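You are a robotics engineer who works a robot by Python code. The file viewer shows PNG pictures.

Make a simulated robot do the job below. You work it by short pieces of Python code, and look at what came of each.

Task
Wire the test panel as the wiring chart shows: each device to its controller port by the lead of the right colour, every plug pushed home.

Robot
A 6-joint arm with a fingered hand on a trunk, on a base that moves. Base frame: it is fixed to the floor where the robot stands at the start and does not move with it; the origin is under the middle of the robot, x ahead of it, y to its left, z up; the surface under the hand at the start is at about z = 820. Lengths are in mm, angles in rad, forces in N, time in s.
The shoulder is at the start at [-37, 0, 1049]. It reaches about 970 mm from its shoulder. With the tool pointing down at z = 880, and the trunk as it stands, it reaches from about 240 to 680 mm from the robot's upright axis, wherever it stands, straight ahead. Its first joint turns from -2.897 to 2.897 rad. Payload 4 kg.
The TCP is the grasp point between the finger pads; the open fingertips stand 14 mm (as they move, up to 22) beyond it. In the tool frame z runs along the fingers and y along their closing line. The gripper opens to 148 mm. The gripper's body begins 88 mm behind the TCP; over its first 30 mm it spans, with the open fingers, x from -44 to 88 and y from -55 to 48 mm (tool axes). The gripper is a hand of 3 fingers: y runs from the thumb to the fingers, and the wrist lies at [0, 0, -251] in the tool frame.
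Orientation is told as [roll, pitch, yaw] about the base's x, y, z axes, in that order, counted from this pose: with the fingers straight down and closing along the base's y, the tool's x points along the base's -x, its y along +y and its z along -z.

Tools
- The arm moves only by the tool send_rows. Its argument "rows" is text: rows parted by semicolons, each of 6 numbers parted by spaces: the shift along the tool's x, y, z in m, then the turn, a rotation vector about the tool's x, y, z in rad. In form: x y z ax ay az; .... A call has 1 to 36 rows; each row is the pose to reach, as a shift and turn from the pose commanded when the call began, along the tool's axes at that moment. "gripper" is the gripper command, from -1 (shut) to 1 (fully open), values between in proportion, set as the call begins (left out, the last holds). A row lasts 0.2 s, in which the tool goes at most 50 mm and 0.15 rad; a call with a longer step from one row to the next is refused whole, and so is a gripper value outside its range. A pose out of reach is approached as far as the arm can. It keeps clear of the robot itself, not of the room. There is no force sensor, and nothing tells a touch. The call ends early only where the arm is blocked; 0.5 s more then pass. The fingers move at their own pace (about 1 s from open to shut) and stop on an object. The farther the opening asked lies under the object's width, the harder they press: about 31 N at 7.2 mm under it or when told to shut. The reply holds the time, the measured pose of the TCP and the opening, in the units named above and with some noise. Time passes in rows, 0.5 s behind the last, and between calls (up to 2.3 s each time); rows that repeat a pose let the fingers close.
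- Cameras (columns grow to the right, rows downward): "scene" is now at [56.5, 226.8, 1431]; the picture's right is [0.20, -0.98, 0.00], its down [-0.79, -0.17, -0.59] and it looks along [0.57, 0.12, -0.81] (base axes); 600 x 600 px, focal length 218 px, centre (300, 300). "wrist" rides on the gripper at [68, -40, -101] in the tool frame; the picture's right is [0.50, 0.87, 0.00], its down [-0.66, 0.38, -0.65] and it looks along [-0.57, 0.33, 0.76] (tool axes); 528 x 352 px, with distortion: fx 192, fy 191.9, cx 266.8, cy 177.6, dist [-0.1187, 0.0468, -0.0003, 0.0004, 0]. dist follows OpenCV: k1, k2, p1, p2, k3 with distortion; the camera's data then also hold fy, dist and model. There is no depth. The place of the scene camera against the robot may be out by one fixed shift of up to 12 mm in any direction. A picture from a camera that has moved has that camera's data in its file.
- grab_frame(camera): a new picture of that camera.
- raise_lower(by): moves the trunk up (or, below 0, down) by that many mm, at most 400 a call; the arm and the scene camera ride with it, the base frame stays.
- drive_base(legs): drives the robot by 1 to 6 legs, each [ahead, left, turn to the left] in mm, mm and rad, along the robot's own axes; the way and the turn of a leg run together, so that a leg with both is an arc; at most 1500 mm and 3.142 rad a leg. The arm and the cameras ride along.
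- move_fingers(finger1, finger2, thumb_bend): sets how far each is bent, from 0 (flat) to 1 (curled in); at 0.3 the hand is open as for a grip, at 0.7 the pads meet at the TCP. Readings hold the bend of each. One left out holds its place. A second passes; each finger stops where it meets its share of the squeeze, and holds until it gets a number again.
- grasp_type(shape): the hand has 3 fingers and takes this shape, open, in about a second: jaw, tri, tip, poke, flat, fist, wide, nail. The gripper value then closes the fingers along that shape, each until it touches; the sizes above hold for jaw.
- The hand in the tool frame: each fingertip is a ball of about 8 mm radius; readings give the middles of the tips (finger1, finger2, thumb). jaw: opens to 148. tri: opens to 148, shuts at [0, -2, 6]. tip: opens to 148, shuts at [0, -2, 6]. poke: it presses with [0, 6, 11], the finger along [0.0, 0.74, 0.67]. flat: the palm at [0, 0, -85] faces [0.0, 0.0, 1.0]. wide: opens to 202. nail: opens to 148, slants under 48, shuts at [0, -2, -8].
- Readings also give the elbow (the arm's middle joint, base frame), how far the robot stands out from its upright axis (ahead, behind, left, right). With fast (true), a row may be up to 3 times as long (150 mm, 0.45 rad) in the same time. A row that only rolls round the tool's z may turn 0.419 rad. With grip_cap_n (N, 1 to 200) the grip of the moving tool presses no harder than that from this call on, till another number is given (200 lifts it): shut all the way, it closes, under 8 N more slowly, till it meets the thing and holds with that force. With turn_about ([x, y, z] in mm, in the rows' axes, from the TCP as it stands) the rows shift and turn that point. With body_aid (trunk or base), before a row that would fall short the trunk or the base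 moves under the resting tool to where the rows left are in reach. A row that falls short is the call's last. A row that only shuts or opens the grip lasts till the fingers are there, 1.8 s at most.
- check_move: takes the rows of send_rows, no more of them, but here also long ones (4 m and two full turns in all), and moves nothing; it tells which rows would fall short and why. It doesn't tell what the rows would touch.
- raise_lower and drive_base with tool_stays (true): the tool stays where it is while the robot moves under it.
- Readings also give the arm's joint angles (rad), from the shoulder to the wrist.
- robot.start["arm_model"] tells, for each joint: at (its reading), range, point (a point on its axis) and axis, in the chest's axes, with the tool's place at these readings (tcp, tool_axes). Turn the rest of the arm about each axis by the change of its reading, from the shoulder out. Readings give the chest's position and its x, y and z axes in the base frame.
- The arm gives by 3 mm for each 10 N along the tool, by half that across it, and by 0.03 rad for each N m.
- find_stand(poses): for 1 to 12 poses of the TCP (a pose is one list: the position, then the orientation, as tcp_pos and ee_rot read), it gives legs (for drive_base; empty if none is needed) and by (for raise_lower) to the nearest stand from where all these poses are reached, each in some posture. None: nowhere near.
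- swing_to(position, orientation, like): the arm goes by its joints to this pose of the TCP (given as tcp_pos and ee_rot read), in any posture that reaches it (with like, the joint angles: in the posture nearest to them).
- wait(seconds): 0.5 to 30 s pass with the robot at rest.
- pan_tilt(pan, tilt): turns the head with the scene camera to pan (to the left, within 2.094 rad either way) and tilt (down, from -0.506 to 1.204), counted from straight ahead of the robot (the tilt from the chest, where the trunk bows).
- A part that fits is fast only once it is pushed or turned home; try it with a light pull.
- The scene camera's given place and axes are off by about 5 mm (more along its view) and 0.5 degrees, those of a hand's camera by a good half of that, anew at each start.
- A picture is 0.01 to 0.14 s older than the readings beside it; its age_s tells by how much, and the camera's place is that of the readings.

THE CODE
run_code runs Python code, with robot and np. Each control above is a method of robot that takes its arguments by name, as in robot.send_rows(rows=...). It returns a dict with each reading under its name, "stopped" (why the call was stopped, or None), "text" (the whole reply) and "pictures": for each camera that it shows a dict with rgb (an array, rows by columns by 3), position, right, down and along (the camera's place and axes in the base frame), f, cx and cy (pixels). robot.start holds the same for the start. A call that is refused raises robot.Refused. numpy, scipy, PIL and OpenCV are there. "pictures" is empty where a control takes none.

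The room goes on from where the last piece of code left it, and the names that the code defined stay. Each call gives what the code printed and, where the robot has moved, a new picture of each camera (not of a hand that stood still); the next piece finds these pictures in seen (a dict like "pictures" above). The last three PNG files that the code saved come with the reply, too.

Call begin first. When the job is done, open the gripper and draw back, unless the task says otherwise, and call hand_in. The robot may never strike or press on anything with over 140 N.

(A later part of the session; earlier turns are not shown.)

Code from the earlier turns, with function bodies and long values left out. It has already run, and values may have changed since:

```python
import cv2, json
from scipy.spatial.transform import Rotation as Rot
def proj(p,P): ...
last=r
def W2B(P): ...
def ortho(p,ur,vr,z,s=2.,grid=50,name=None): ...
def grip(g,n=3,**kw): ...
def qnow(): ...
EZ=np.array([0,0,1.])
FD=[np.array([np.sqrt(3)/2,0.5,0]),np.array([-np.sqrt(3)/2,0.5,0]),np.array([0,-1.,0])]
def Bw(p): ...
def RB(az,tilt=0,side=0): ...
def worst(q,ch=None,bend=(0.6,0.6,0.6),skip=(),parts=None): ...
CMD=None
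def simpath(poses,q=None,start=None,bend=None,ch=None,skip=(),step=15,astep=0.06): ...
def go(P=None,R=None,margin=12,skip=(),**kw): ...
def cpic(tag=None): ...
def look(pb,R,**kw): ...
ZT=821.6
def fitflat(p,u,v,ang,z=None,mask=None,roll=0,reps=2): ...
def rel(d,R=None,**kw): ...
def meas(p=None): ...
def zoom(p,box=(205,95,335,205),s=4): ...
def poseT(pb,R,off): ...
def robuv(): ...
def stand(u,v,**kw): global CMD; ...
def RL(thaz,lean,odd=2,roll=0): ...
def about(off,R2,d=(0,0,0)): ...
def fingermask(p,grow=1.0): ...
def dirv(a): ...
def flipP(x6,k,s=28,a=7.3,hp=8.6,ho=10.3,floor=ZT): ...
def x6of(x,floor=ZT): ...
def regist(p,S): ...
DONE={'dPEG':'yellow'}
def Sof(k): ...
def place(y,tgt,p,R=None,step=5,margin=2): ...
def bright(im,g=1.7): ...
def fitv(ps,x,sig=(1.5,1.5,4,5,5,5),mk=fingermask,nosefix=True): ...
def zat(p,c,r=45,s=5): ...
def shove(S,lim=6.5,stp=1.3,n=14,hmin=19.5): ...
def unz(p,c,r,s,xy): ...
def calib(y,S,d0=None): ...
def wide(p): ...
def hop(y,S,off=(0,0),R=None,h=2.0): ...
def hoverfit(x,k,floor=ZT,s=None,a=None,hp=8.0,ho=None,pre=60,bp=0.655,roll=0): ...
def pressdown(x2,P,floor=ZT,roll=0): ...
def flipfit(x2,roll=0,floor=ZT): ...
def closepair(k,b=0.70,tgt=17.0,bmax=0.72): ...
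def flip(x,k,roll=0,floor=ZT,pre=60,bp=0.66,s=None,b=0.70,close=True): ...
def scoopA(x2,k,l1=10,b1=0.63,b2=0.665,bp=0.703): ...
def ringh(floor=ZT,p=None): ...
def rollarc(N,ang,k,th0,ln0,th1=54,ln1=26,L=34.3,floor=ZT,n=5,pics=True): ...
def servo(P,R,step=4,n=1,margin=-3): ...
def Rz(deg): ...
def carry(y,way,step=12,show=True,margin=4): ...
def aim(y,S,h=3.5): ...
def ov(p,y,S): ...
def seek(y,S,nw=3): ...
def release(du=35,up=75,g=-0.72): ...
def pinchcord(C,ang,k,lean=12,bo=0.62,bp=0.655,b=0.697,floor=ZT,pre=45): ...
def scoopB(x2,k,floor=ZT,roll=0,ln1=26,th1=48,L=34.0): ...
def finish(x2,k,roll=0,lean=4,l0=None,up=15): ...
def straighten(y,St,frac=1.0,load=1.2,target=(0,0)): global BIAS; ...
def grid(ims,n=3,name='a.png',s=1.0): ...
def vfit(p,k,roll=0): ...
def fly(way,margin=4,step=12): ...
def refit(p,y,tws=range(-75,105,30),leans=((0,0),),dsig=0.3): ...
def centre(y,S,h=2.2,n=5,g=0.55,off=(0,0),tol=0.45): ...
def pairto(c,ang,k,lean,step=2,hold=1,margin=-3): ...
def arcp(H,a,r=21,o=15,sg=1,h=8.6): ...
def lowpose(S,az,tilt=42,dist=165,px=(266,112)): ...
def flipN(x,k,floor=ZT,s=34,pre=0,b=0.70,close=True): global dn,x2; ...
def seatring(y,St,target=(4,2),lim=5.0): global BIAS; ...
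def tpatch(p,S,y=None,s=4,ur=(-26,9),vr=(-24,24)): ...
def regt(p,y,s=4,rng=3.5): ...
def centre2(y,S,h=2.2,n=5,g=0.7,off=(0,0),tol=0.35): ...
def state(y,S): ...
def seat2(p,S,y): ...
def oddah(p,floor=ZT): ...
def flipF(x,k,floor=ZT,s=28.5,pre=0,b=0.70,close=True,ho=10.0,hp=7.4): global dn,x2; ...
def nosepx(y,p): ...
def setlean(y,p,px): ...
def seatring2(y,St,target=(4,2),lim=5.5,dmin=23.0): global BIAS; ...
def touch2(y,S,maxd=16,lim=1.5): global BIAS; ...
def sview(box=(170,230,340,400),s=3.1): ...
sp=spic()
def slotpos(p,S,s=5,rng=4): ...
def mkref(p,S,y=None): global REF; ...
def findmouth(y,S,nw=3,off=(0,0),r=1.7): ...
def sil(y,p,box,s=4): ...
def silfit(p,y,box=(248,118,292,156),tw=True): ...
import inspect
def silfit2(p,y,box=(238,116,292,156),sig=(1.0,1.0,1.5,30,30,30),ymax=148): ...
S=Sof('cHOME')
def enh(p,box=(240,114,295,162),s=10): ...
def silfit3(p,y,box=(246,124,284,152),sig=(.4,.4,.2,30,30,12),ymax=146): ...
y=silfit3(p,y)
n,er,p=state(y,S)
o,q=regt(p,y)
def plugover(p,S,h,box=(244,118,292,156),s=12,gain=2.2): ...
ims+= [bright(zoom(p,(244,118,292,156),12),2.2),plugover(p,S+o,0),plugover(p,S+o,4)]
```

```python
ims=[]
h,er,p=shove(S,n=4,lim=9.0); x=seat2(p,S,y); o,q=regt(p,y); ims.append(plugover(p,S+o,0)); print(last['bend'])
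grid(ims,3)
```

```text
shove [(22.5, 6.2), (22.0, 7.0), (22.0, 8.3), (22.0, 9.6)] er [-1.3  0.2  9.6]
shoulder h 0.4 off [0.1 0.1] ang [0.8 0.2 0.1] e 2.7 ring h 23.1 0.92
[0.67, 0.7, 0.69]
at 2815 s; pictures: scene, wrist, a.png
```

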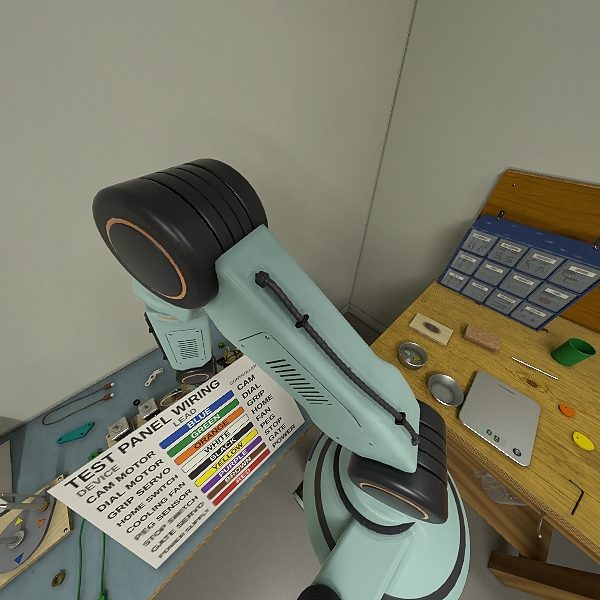

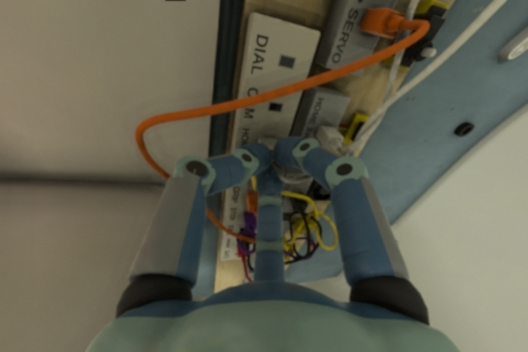

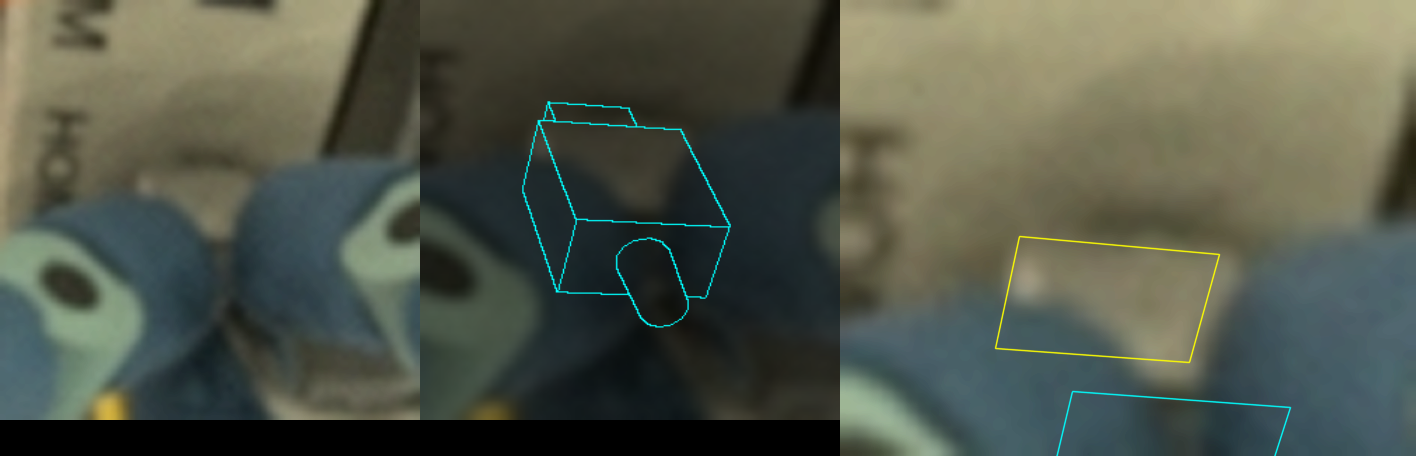

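```python
ims=[]
rel([0,0,3],step=3,show=False)
release(du=30,up=85)
DONE.append('cHOME') if isinstance(DONE,list) else DONE.add('cHOME'); print(DONE)
grid(ims,2)
```

```text
Traceback (most recent call last):
  File "code443", line 3, in <module>
    release(du=30,up=85)
    ~~~~~~~^^^^^^^^^^^^^
  File "code246", line 3, in release
    go(CMD[0]+Bw([2,0,16]),step=6,show=False,margin=-3)
    ~~^^^^^^^^^^^^^^^^^^^^^^^^^^^^^^^^^^^^^^^^^^^^^^^^^
  File "code23", line 17, in go
    if not s['ok'] or s['clear'][0]<margin: raise RuntimeError('path check: %s'%s)
                                            ^^^^^^^^^^^^^^^^^^^^^^^^^^^^^^^^^^^^^^
RuntimeError: path check: {'ok': np.True_, 'why': '', 'q': array([-0.4,  0.5,  0. ,  2.2, -0.5,  0.2,  1.2]), 'clear': (-6.6, 'chart', 'link'), 'jm': np.float64(0.38), 'dq': np.float64(0.12)}
at 2818 s; pictures: scene, wrist
```

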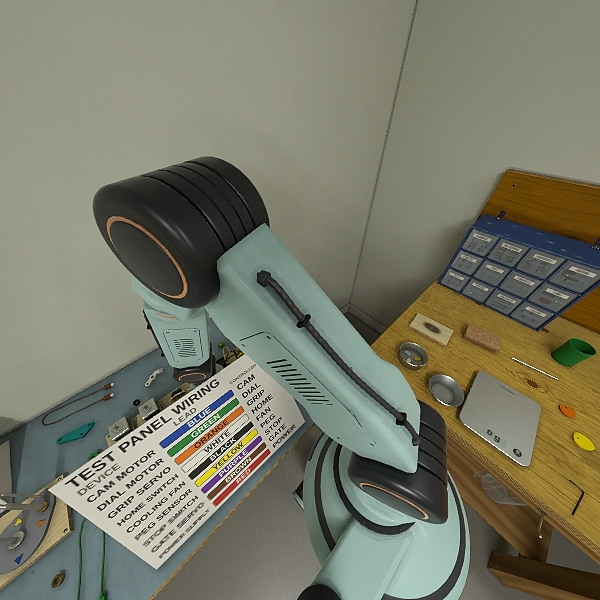

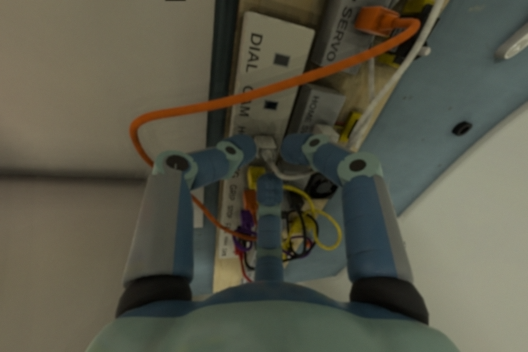

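```python
ims=[]
R=CMD[1]; a=R[:,2]; ax=np.cross(a,[0,0,-1.]); rv=ax/np.linalg.norm(ax)*np.arcsin(np.linalg.norm(ax))
go(*about([0,0,6],Rot.from_rotvec(rv*0.5).as_matrix()@R,Bw([1,0,14])),step=4,astep=0.04,show=False,margin=-9); wide(cpic())
go(*about([0,0,6],Rot.from_rotvec(rv).as_matrix()@R,Bw([6,0,24])),step=8,astep=0.06,show=False,margin=-3); wide(cpic())
go(CMD[0]+Bw([20,0,50]),step=12,hold=1,show=False,margin=0); wide(cpic())
DONE.append('cHOME') if isinstance(DONE,list) else DONE.add('cHOME'); print(DONE)
grid(ims,2)
```

```text
Traceback (most recent call last):
  File "code444", line 6, in <module>
    DONE.append('cHOME') if isinstance(DONE,list) else DONE.add('cHOME'); print(DONE)
                                                       ^^^^^^^^
AttributeError: 'dict' object has no attribute 'add'
at 2823 s; pictures: scene, wrist
```

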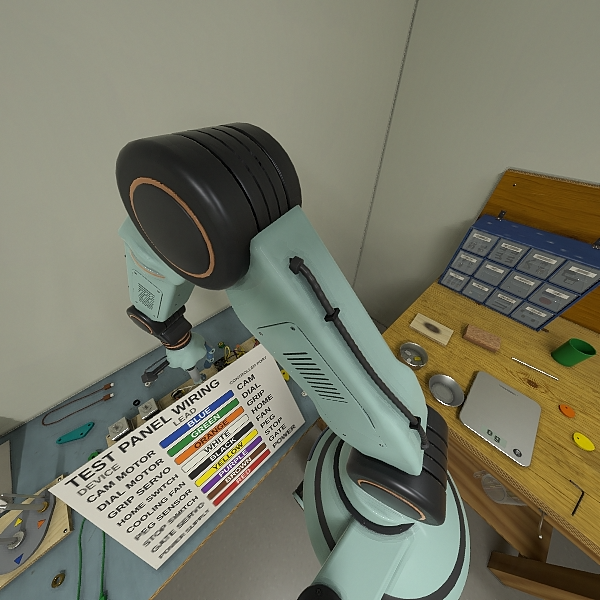

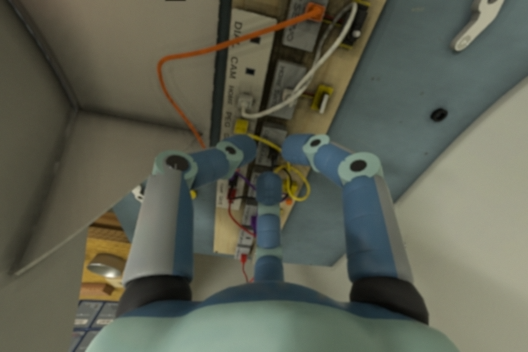

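```python
print(DONE)
DONE['cHOME']=DONE['dHOME']
s0=robot.start['pictures']['scene']; s1=seen['scene']
print(s1['position'],s1['along'])
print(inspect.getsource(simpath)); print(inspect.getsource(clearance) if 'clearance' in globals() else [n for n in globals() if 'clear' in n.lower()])
ims.append(cv2.resize(s1['rgb'][320:590,20:330],None,fx=2.5,fy=2.5,interpolation=cv2.INTER_CUBIC)); grid(ims,2)
```

```text
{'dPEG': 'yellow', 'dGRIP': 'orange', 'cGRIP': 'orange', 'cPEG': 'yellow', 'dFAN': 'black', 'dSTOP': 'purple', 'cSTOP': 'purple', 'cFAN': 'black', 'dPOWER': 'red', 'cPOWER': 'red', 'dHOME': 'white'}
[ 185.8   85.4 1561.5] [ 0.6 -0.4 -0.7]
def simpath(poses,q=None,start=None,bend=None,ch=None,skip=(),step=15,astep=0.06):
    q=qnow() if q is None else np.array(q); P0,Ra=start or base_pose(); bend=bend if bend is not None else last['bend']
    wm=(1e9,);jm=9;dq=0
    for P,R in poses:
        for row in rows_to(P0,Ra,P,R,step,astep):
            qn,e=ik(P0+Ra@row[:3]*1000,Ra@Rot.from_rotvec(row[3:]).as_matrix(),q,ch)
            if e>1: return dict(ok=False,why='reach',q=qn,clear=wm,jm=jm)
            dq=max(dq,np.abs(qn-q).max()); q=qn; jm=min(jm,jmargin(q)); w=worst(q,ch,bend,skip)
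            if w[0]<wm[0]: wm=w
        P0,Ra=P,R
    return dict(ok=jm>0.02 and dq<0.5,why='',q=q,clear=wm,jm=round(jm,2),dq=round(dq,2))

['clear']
at 2823 s; pictures: a.png
```

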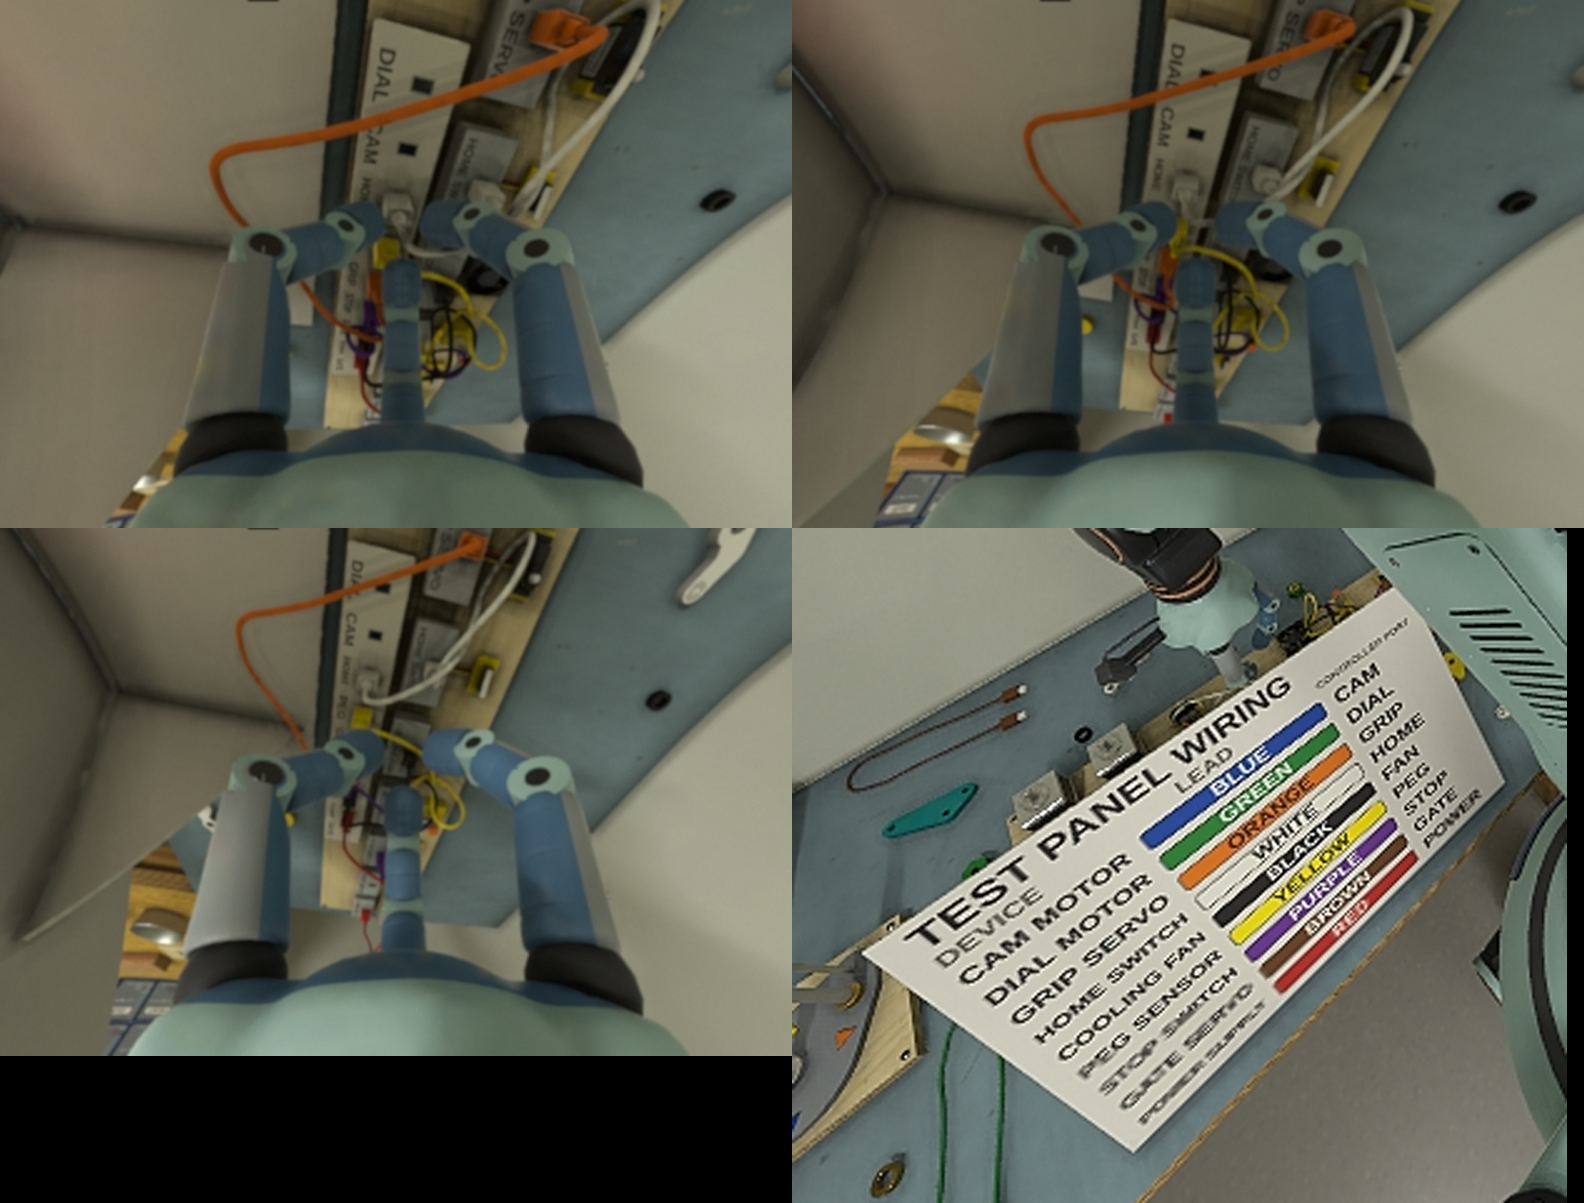

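```python
im=cv2.resize(s1['rgb'][320:590,20:330],None,fx=5,fy=5,interpolation=cv2.INTER_CUBIC).copy()
for X in [(491,328,1077),(491,-98,1077)]:
    q=proj(s1,np.array([Bw(np.array(X,float))]))[0]; print(q); cv2.circle(im,tuple(((q-[20,320]+0.5)*5).astype(int)),6,(255,0,0),1)
grid([im],1)
```

```text
57.96939796483875
264.48957936180193
at 2823 s; pictures: a.png
```

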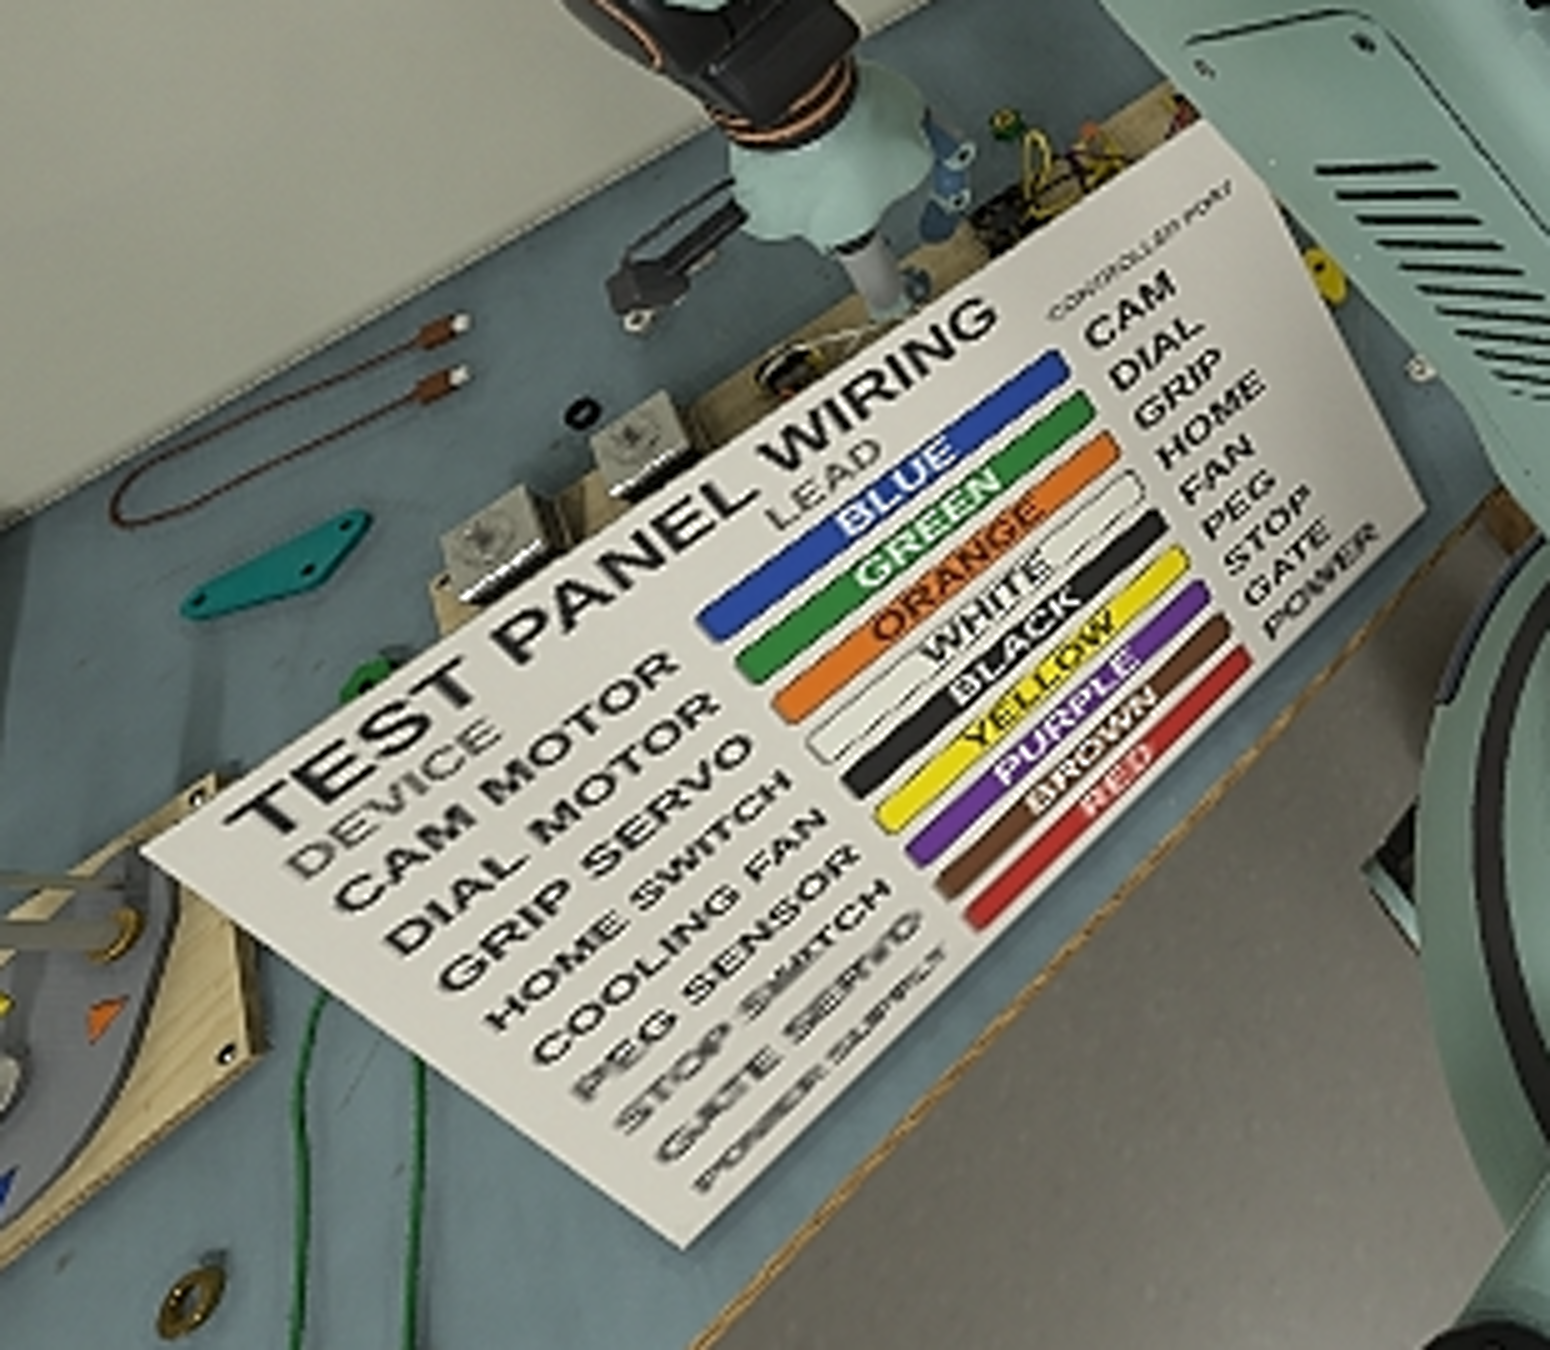

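```python
def findpics(o,name,depth=0,out=None):
    if isinstance(o,dict) and 'rgb' in o and 'position' in o:
        if o['rgb'].shape[0]==600: out.append((name,o))
    elif depth<3 and isinstance(o,(list,tuple)) and len(o)<200:
        for i,a in enumerate(o): findpics(a,'%s[%d]'%(name,i),depth+1,out)
    elif depth<3 and isinstance(o,dict) and len(o)<200:
        for i,a in list(o.items()): findpics(a,'%s[%r]'%(name,i),depth+1,out)
L=[]
for n_,o_ in list(globals().items()):
    if n_ not in('L','__builtins__'): findpics(o_,n_,0,L)
for n_,o_ in L: print(n_,np.round(o_['position']),np.round(o_['along'],2))
```

```text
seen['scene'] [ 186.   85. 1562.] [ 0.6 -0.4 -0.7]
S1 [  46.  227. 1549.] [ 0.6  0.1 -0.8]
S2 [  49.  227. 1549.] [ 0.6  0.1 -0.8]
Sa [   7.  162. 1530.] [ 0.2 -0.3 -0.9]
Sb [  -4.  283. 1544.] [ 0.2  0.5 -0.8]
HP[0] [  73.  198. 1645.] [ 1.  -0.1 -0. ]
HP[1] [  73.  198. 1645.] [ 1.  -0.1 -0. ]
HP[2] [  73.  198. 1645.] [ 1.  -0.1 -0. ]
HP[3] [  73.  198. 1645.] [ 1.  -0.1 -0. ]
HP[4] [  73.  198. 1645.] [ 1.  -0.1 -0. ]
HP[5] [  73.  198. 1645.] [ 1.  -0.1 -0. ]
HP[6] [  73.  198. 1645.] [ 1.  -0.1 -0. ]
HP[7] [  73.  198. 1645.] [ 1.  -0.1 -0. ]
sp [ 186.   85. 1562.] [ 0.6 -0.4 -0.7]
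s0 [  56.  227. 1431.] [ 0.6  0.1 -0.8]
s1 [ 186.   85. 1562.] [ 0.6 -0.4 -0.7]
at 2823 s; pictures: none, as the robot has not moved
```

```python
a=sp['rgb'][320:590,20:330].astype(float); b=s1['rgb'][320:590,20:330].astype(float)
g1=a[110:220,60:200].mean(2).astype(np.float32); g2=b[110:220,60:200].mean(2).astype(np.float32)
print(cv2.phaseCorrelate(g1,g2))
grid([cv2.resize(a.astype(np.uint8),None,fx=2.5,fy=2.5),cv2.resize(np.clip(np.abs(a-b)*3,0,255).astype(np.uint8),None,fx=2.5,fy=2.5)],2)
```

```text
((1.5980598304008282, 0.42835685768299214), 0.8301169210010104)
at 2823 s; pictures: a.png
```

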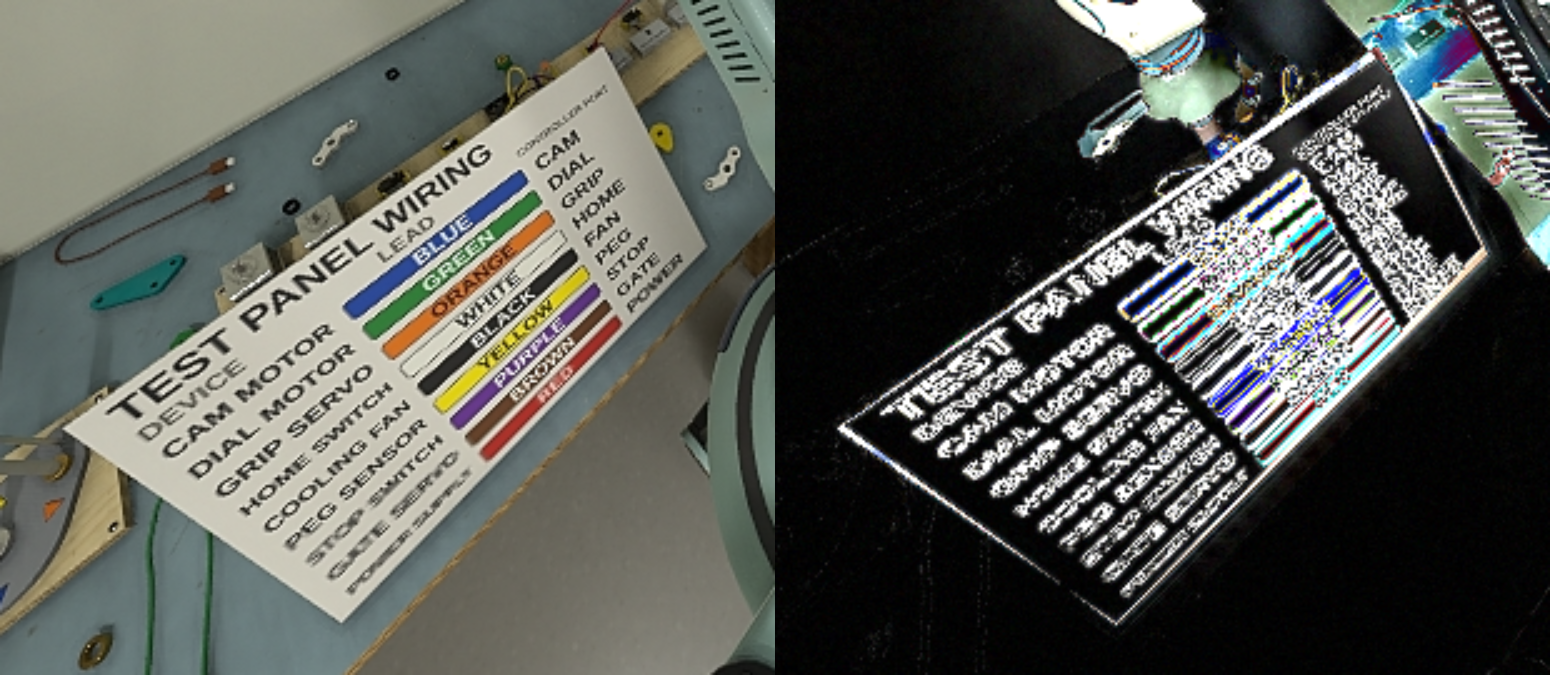

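```python
MISHAP=['chart stand nudged ~5 mm by wrist at cHOME']
ims=[]
grip(-0.9,3)
for az,tilt in [(-100,30),(-110,35),(-120,38)]:
    P,R,el=lowpose(S+[0,0,4],az,tilt=tilt,dist=175,px=(266,85)); s=simpath([(P,R)]); print(az,tilt,round(el),np.round(W2B(P)),s['ok'],s['clear'])
```

```text
-100 30 45 [576.  61. 929.] True (52.2, 'chart', 'palm')
-110 35 40 [579.  66. 929.] True (55.0, 'chart', 'palm')
-120 38 37 [581.  69. 928.] True (50.8, 'motors', 'cam')
at 2824 s; pictures: scene, wrist
```

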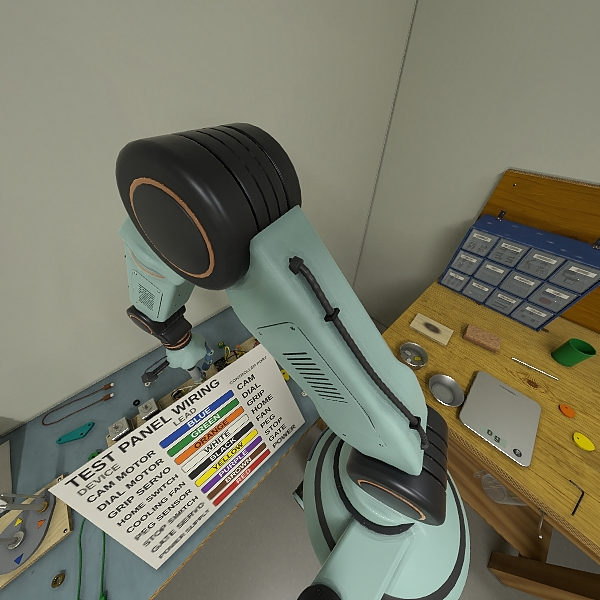

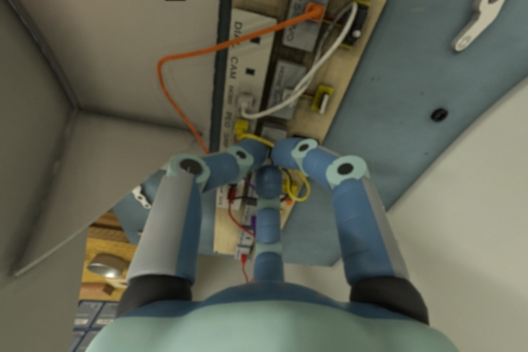

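```python
ims=[]
P,R,el=lowpose(S+[0,0,4],-100,tilt=36,dist=200,px=(266,85)); go(P,R,show=False,hold=2,margin=15); p=cpic(); wide(p)
ims.append(bright(zat(p,S+[0,0,8],28,9),1.4)); o=regist(p,S)[0]; print(o)
x,e,im=fitv([p],[*(S+o)[:2],S[2]+1,0,0,0],sig=(.5,.5,5,3,3,3)); print(x-np.r_[S,0,0,0],e); ims.append(cv2.resize(im[0][:,:im[0].shape[1]//2],(500,500)))
grid(ims,3)
```

```text
[ 0.1 -1.1  0. ]
[ 0.3 -1.3  3.4  3.6 -1.7 -1.1] 9.006588101794495
at 2826 s; pictures: scene, wrist, a.png
```

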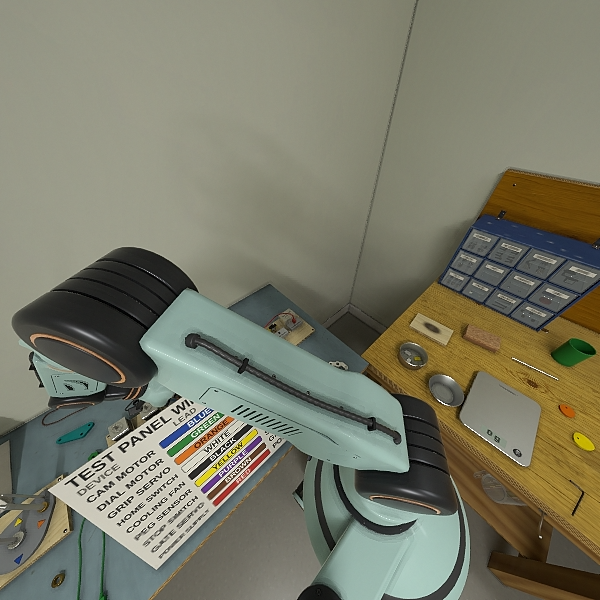

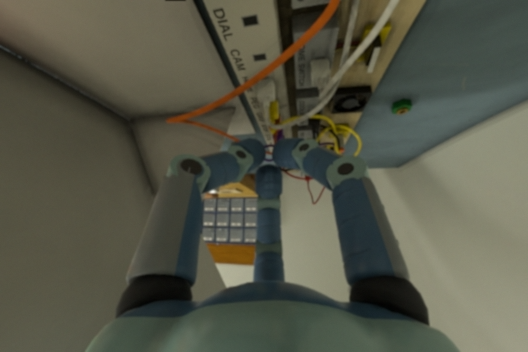

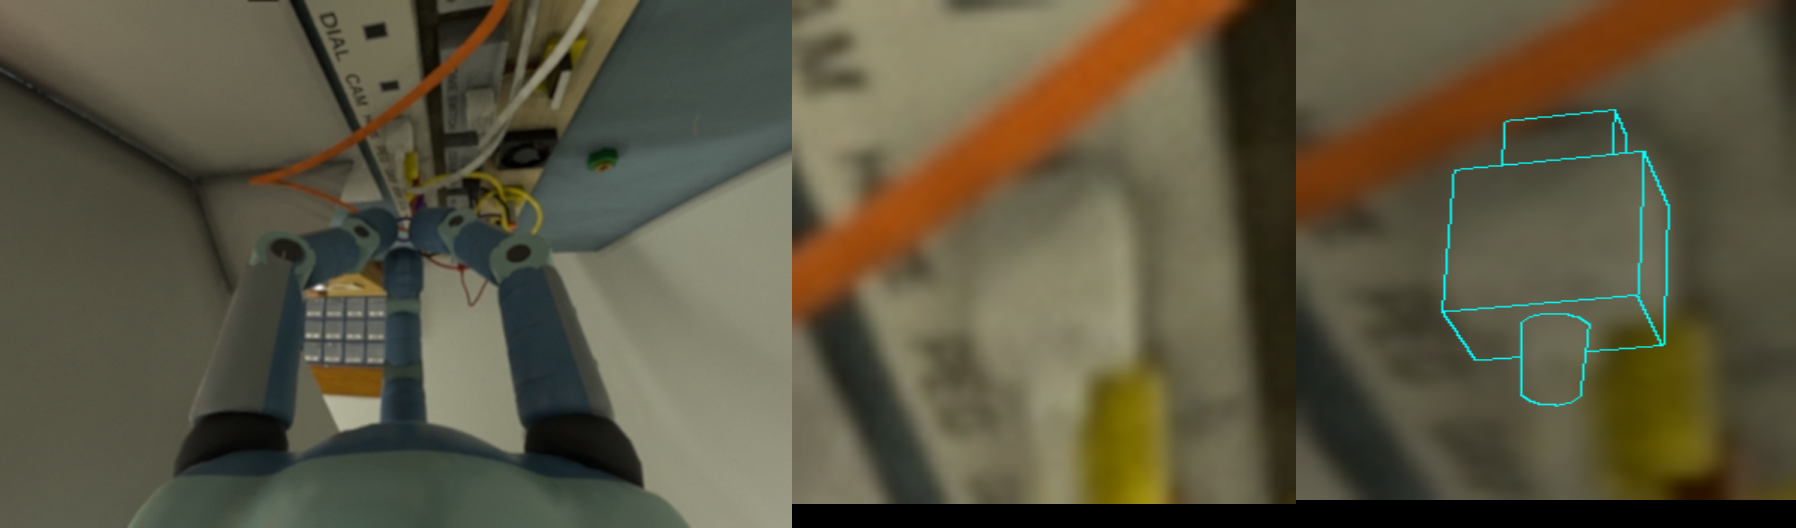

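```python
def boxover(im,p,S,box,s,h=0,c=(0,255,255)):
    sq=np.array([[1,1],[1,-1],[-1,-1],[-1,1]]); Q=[]
    for hh in (h,h+18):
        q=(proj(p,np.array([Bw(S+[a*6.9,b*4.3,hh]) for a,b in sq]))-box[:2]+0.5)*s; cv2.polylines(im,[q.astype(np.int32)],True,c,1,cv2.LINE_AA); Q.append(q)
    for a,b in zip(*Q): cv2.line(im,tuple(a.astype(int)),tuple(b.astype(int)),c,1,cv2.LINE_AA)
    return im
P,R,el=lowpose(S+[0,0,4],-112,tilt=30,dist=165,px=(266,95)); go(P,R,show=False,hold=2,margin=15); p=cpic(); o=regist(p,S)[0]; print(o,W2B(P))
c=proj(p,Bw(S+[0,0,9])); box=(int(c[0]-22),int(c[1]-22),int(c[0]+22),int(c[1]+26))
ims=[]
a=p['rgb'][box[1]:box[3],box[0]:box[2]].astype(float); lo,hi=np.percentile(a.mean(2),[25,99.7])
z=cv2.resize(np.clip((a-lo)/(hi-lo)*255,0,255).astype(np.uint8),None,fx=14,fy=14,interpolation=cv2.INTER_CUBIC)
ims=[z.copy(),boxover(boxover(z.copy(),p,S+o,box,14),p,Sof('cPEG')+o,box,14,c=(255,0,255)),enh(p,box,14)]
grid(ims,3)
```

```text
[1.3 0.  0. ] [575.7  58.6 916.8]
at 2827 s; pictures: scene, wrist, a.png
```

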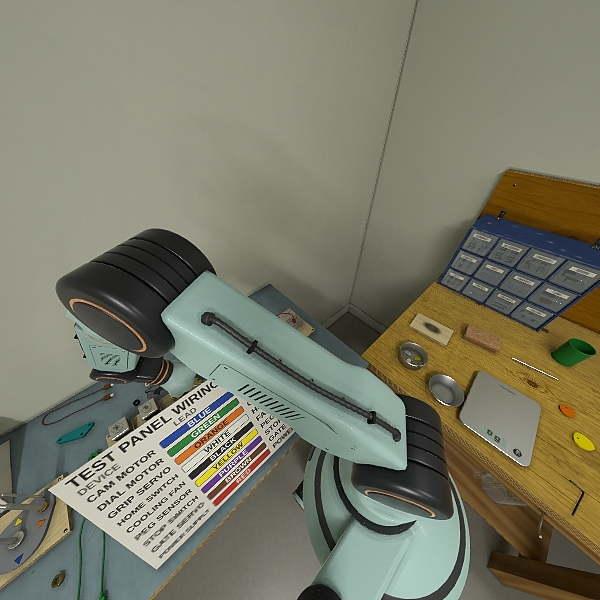

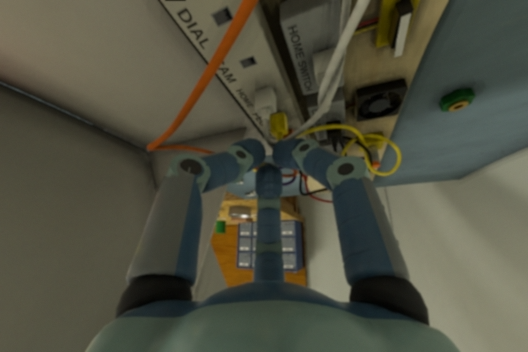

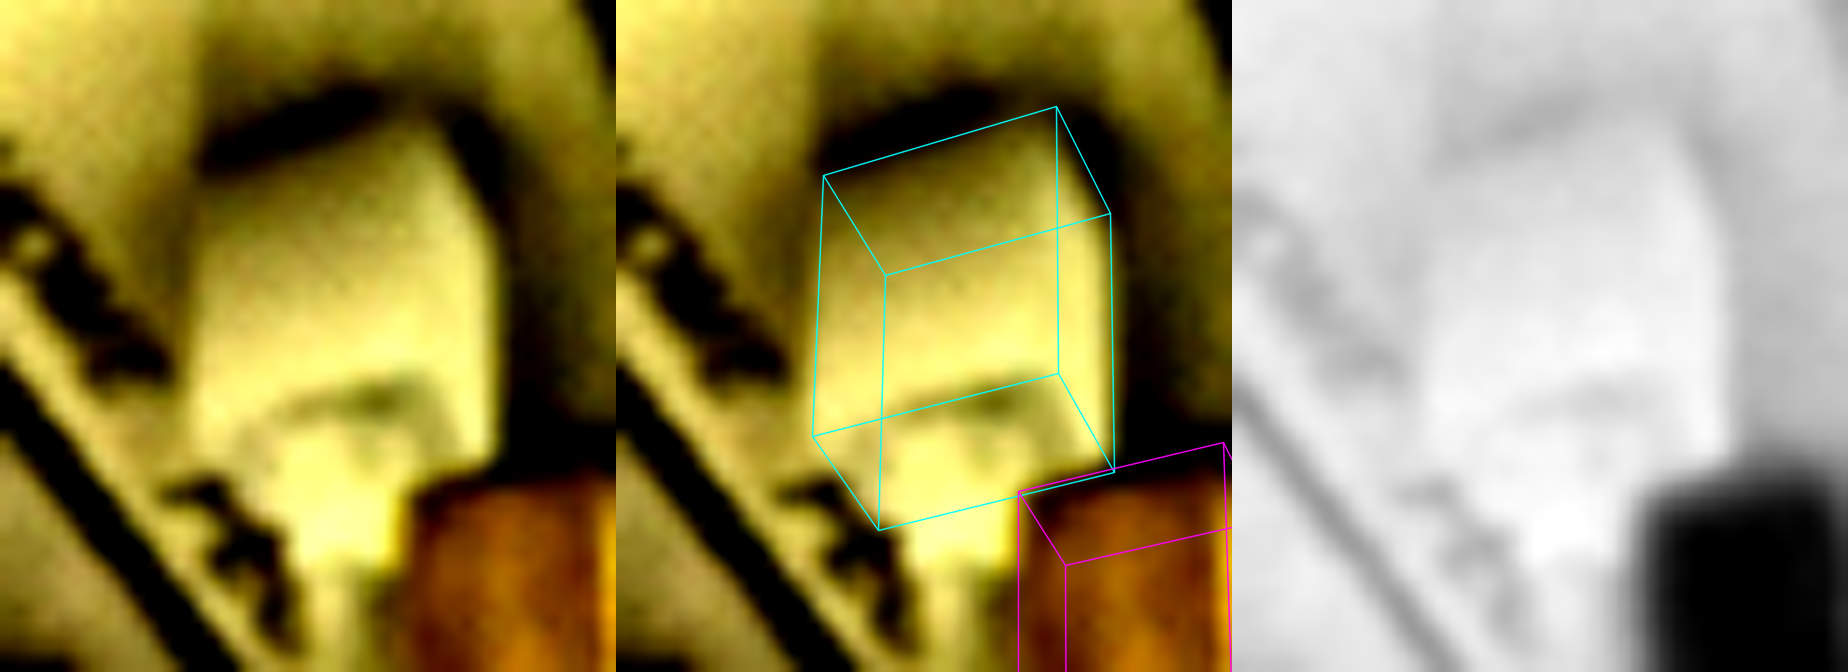

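```python
ims=[]
go(CMD[0]+Bw([10,0,60]),show=False,margin=15)
go(Bw([690,0,1020]),RB(-60,0),show=False,margin=15)
go(Bw([700,-60,1020]),RB(0,0),show=False,margin=15)
print(worst(qnow()), robuv())
stand(163,330)
p=cpic(); wide(p); print(W2B(meas()[0])); grid(ims,2)
```

```text
(108.4, 'chart', 'cam') (np.float64(162.47177895157532), np.float64(-101.40917633188059), 0.191)
stand [164.5 327.3   0.2] None []
[ 702.   367.4 1014.5]
at 2836 s; pictures: scene, wrist, a.png
```

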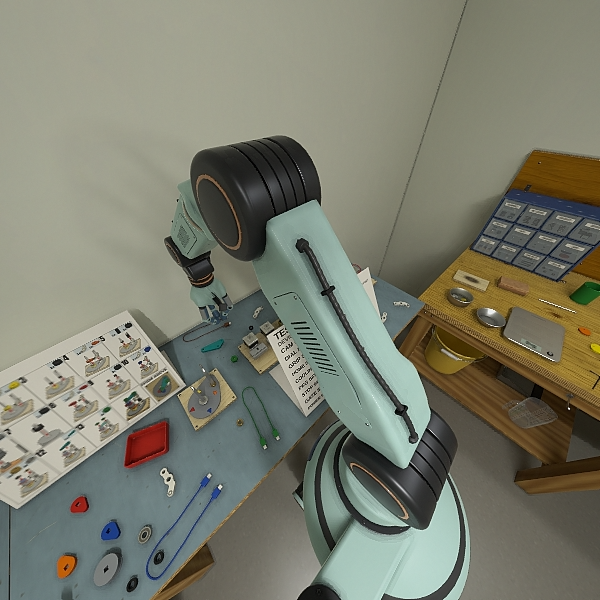

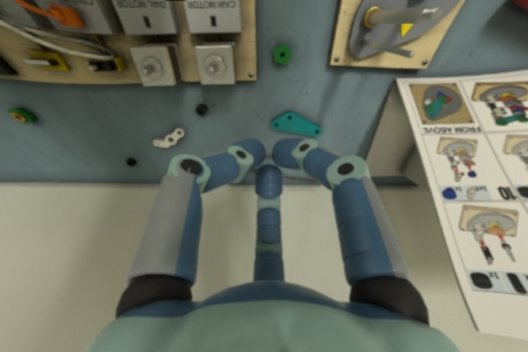

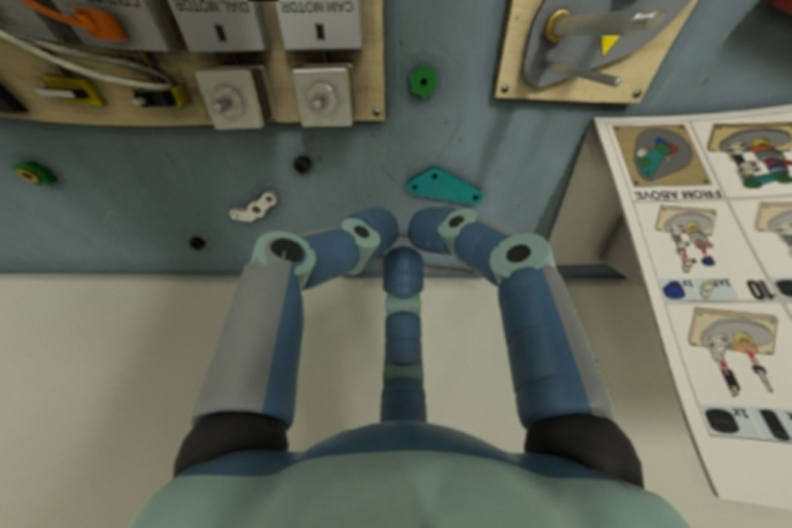

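```python
ims=[]
grip(-0.6,3)
for c,R in [((800,330,900),RB(20,8)),((810,300,885),RB(40,8))]:
    s=simpath([(Bw(np.array(c,float)),R)]); print(s['ok'],s['clear'],s['jm'])
```

```text
True (43.9, 'wall', 'finger') 0.96
True (42.1, 'wall', 'finger') 0.96
at 2837 s; pictures: scene, wrist
```

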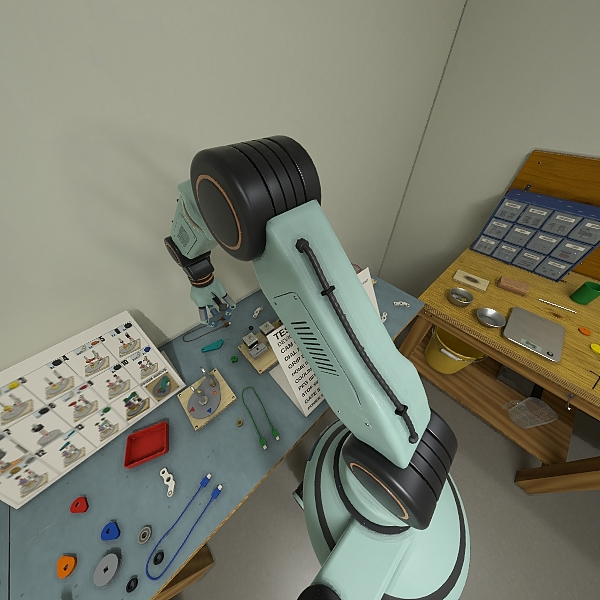

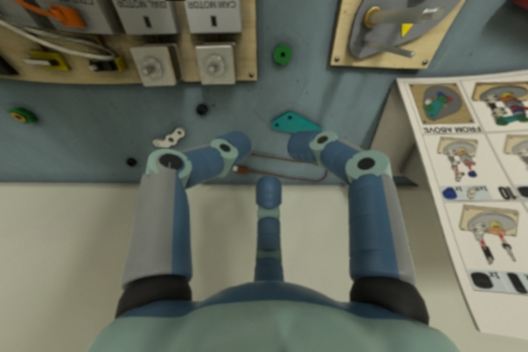

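```python
ims=[]
ps=[look((815,335,905),RB(15,8),margin=8),look((822,318,880),RB(35,6),margin=8)]
ims=[ortho(ps[0],(720,900),(240,520),ZT+4,s=3),ortho(ps[1],(780,900),(270,390),ZT+4,s=5,grid=20)]
grid(ims,2)
```

```text
at 2840 s; pictures: scene, wrist, a.png
```

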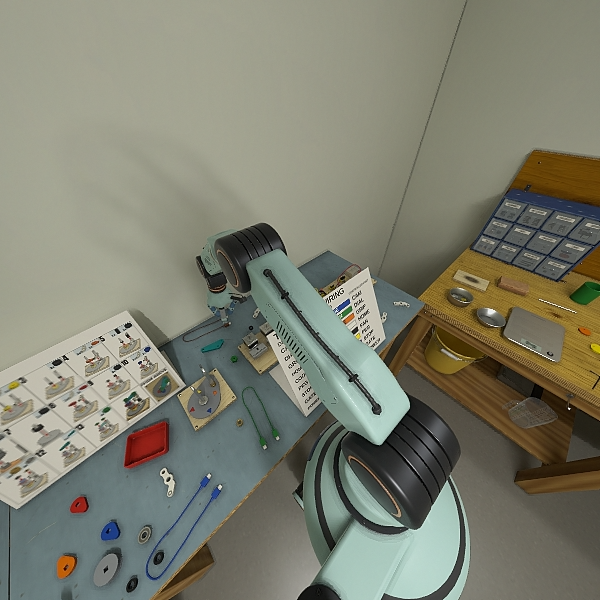

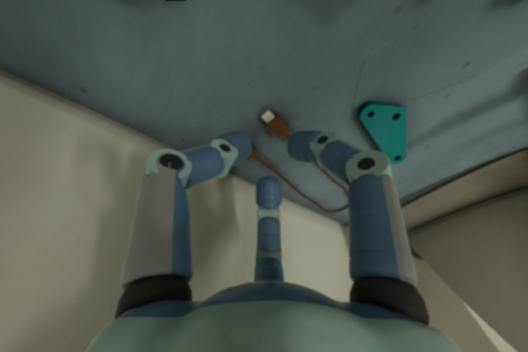

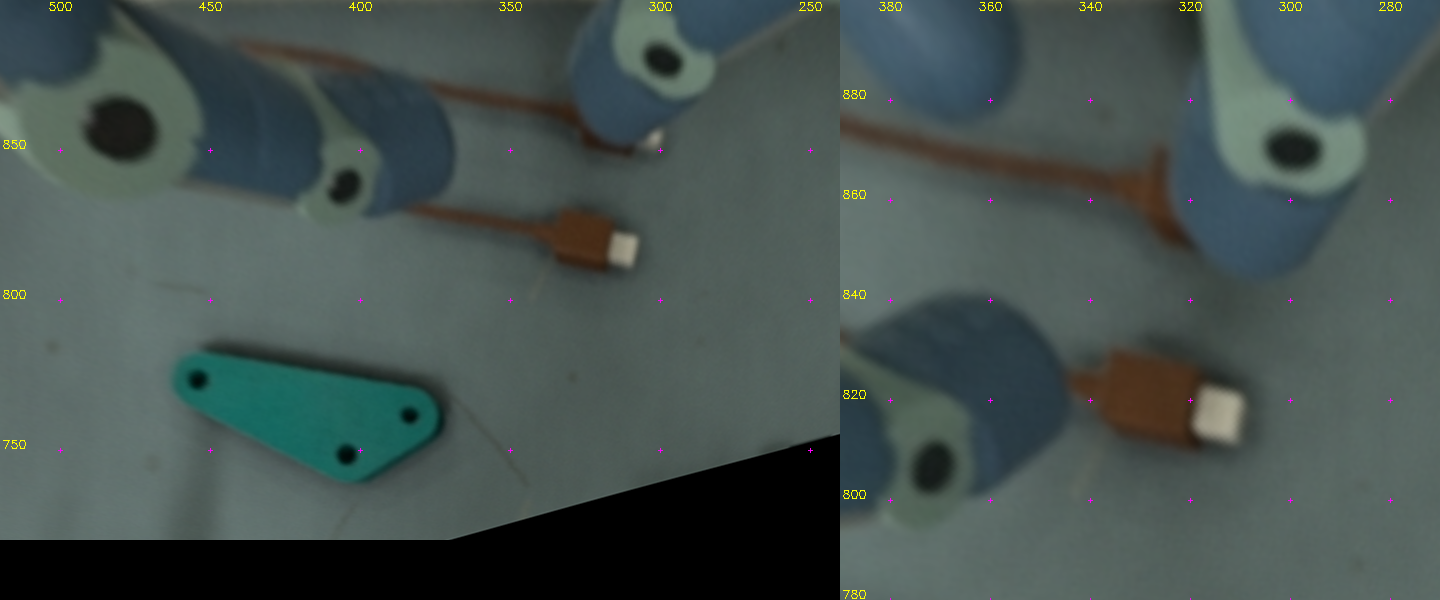

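```python
ims=[]
p=ps[1]; x,e,im=fitflat(p,818,318,260,mask=fingermask(p),reps=3); print(x,e); ims.append(cv2.resize(im[:,:im.shape[1]//2],(450,400)))
k=2
P,R,bo,lean=flipP(x6of(x,ZT),k,28.5,6.0,7.4,10.0,ZT); print(W2B(P),bo,lean)
m=-FD[k]*4.7+EZ*6; c=np.array([*x[:2],ZT+25])-dirv(x[2])*28
s=simpath([(P+[0,0,40],R),(P,R),(poseT(c,RL(x[2],30,k),m),RL(x[2],30,k)),(poseT(c+[0,0,40],RL(x[2],0,k),m),RL(x[2],0,k))],skip=('table',)); print(s)
for u,z,t in [(800,1100,0),(790,1200,0),(790,1200,15),(770,1200,0)]:
    R_=RB(20,t); s=simpath([(Bw([800,350,1000]),RB(20,0)),(poseT(np.array([u,380,z]),R_,[0,0,6]),R_)]); print(u,z,t,s['ok'],s['why'],s['clear'],s['jm'])
grid(ims)
```

```text
[817.8 317.7 258.1] 4.642360010842433
[822.8 341.4 835.3] 0.5826315789473685 4.309795992399512
{'ok': np.True_, 'why': '', 'q': array([-0. ,  1. ,  0. ,  1. , -0. ,  1. , -1.4]), 'clear': (0.7, 'wall', 'wrist'), 'jm': np.float64(0.56), 'dq': np.float64(0.09)}
800 1100 0 True  (27.4, 'wall', 'finger') 0.66
790 1200 0 True  (27.4, 'wall', 'finger') 0.4
790 1200 15 True  (27.4, 'wall', 'finger') 0.86
770 1200 0 True  (27.4, 'wall', 'finger') 0.48
at 2840 s; pictures: a.png
```

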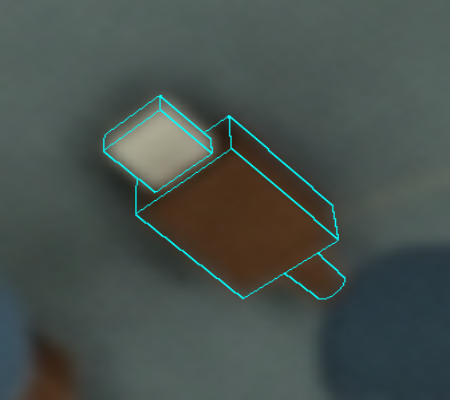

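```python
ims=[]
x2=flipF(x,k,pre=50)
grid(ims,3)
```

```text
fit [819.  315.2 257.6] 3.6
s [ 7.6  7.3 10.9] [0.66, 0.66, 0.57] 
[ 7.1 -0.6 10.9]
pair gap 18.4 [ 6.2  7.1 12.9] [0.68, 0.69, 0.56]
at 2848 s; pictures: scene, wrist, a.png
```

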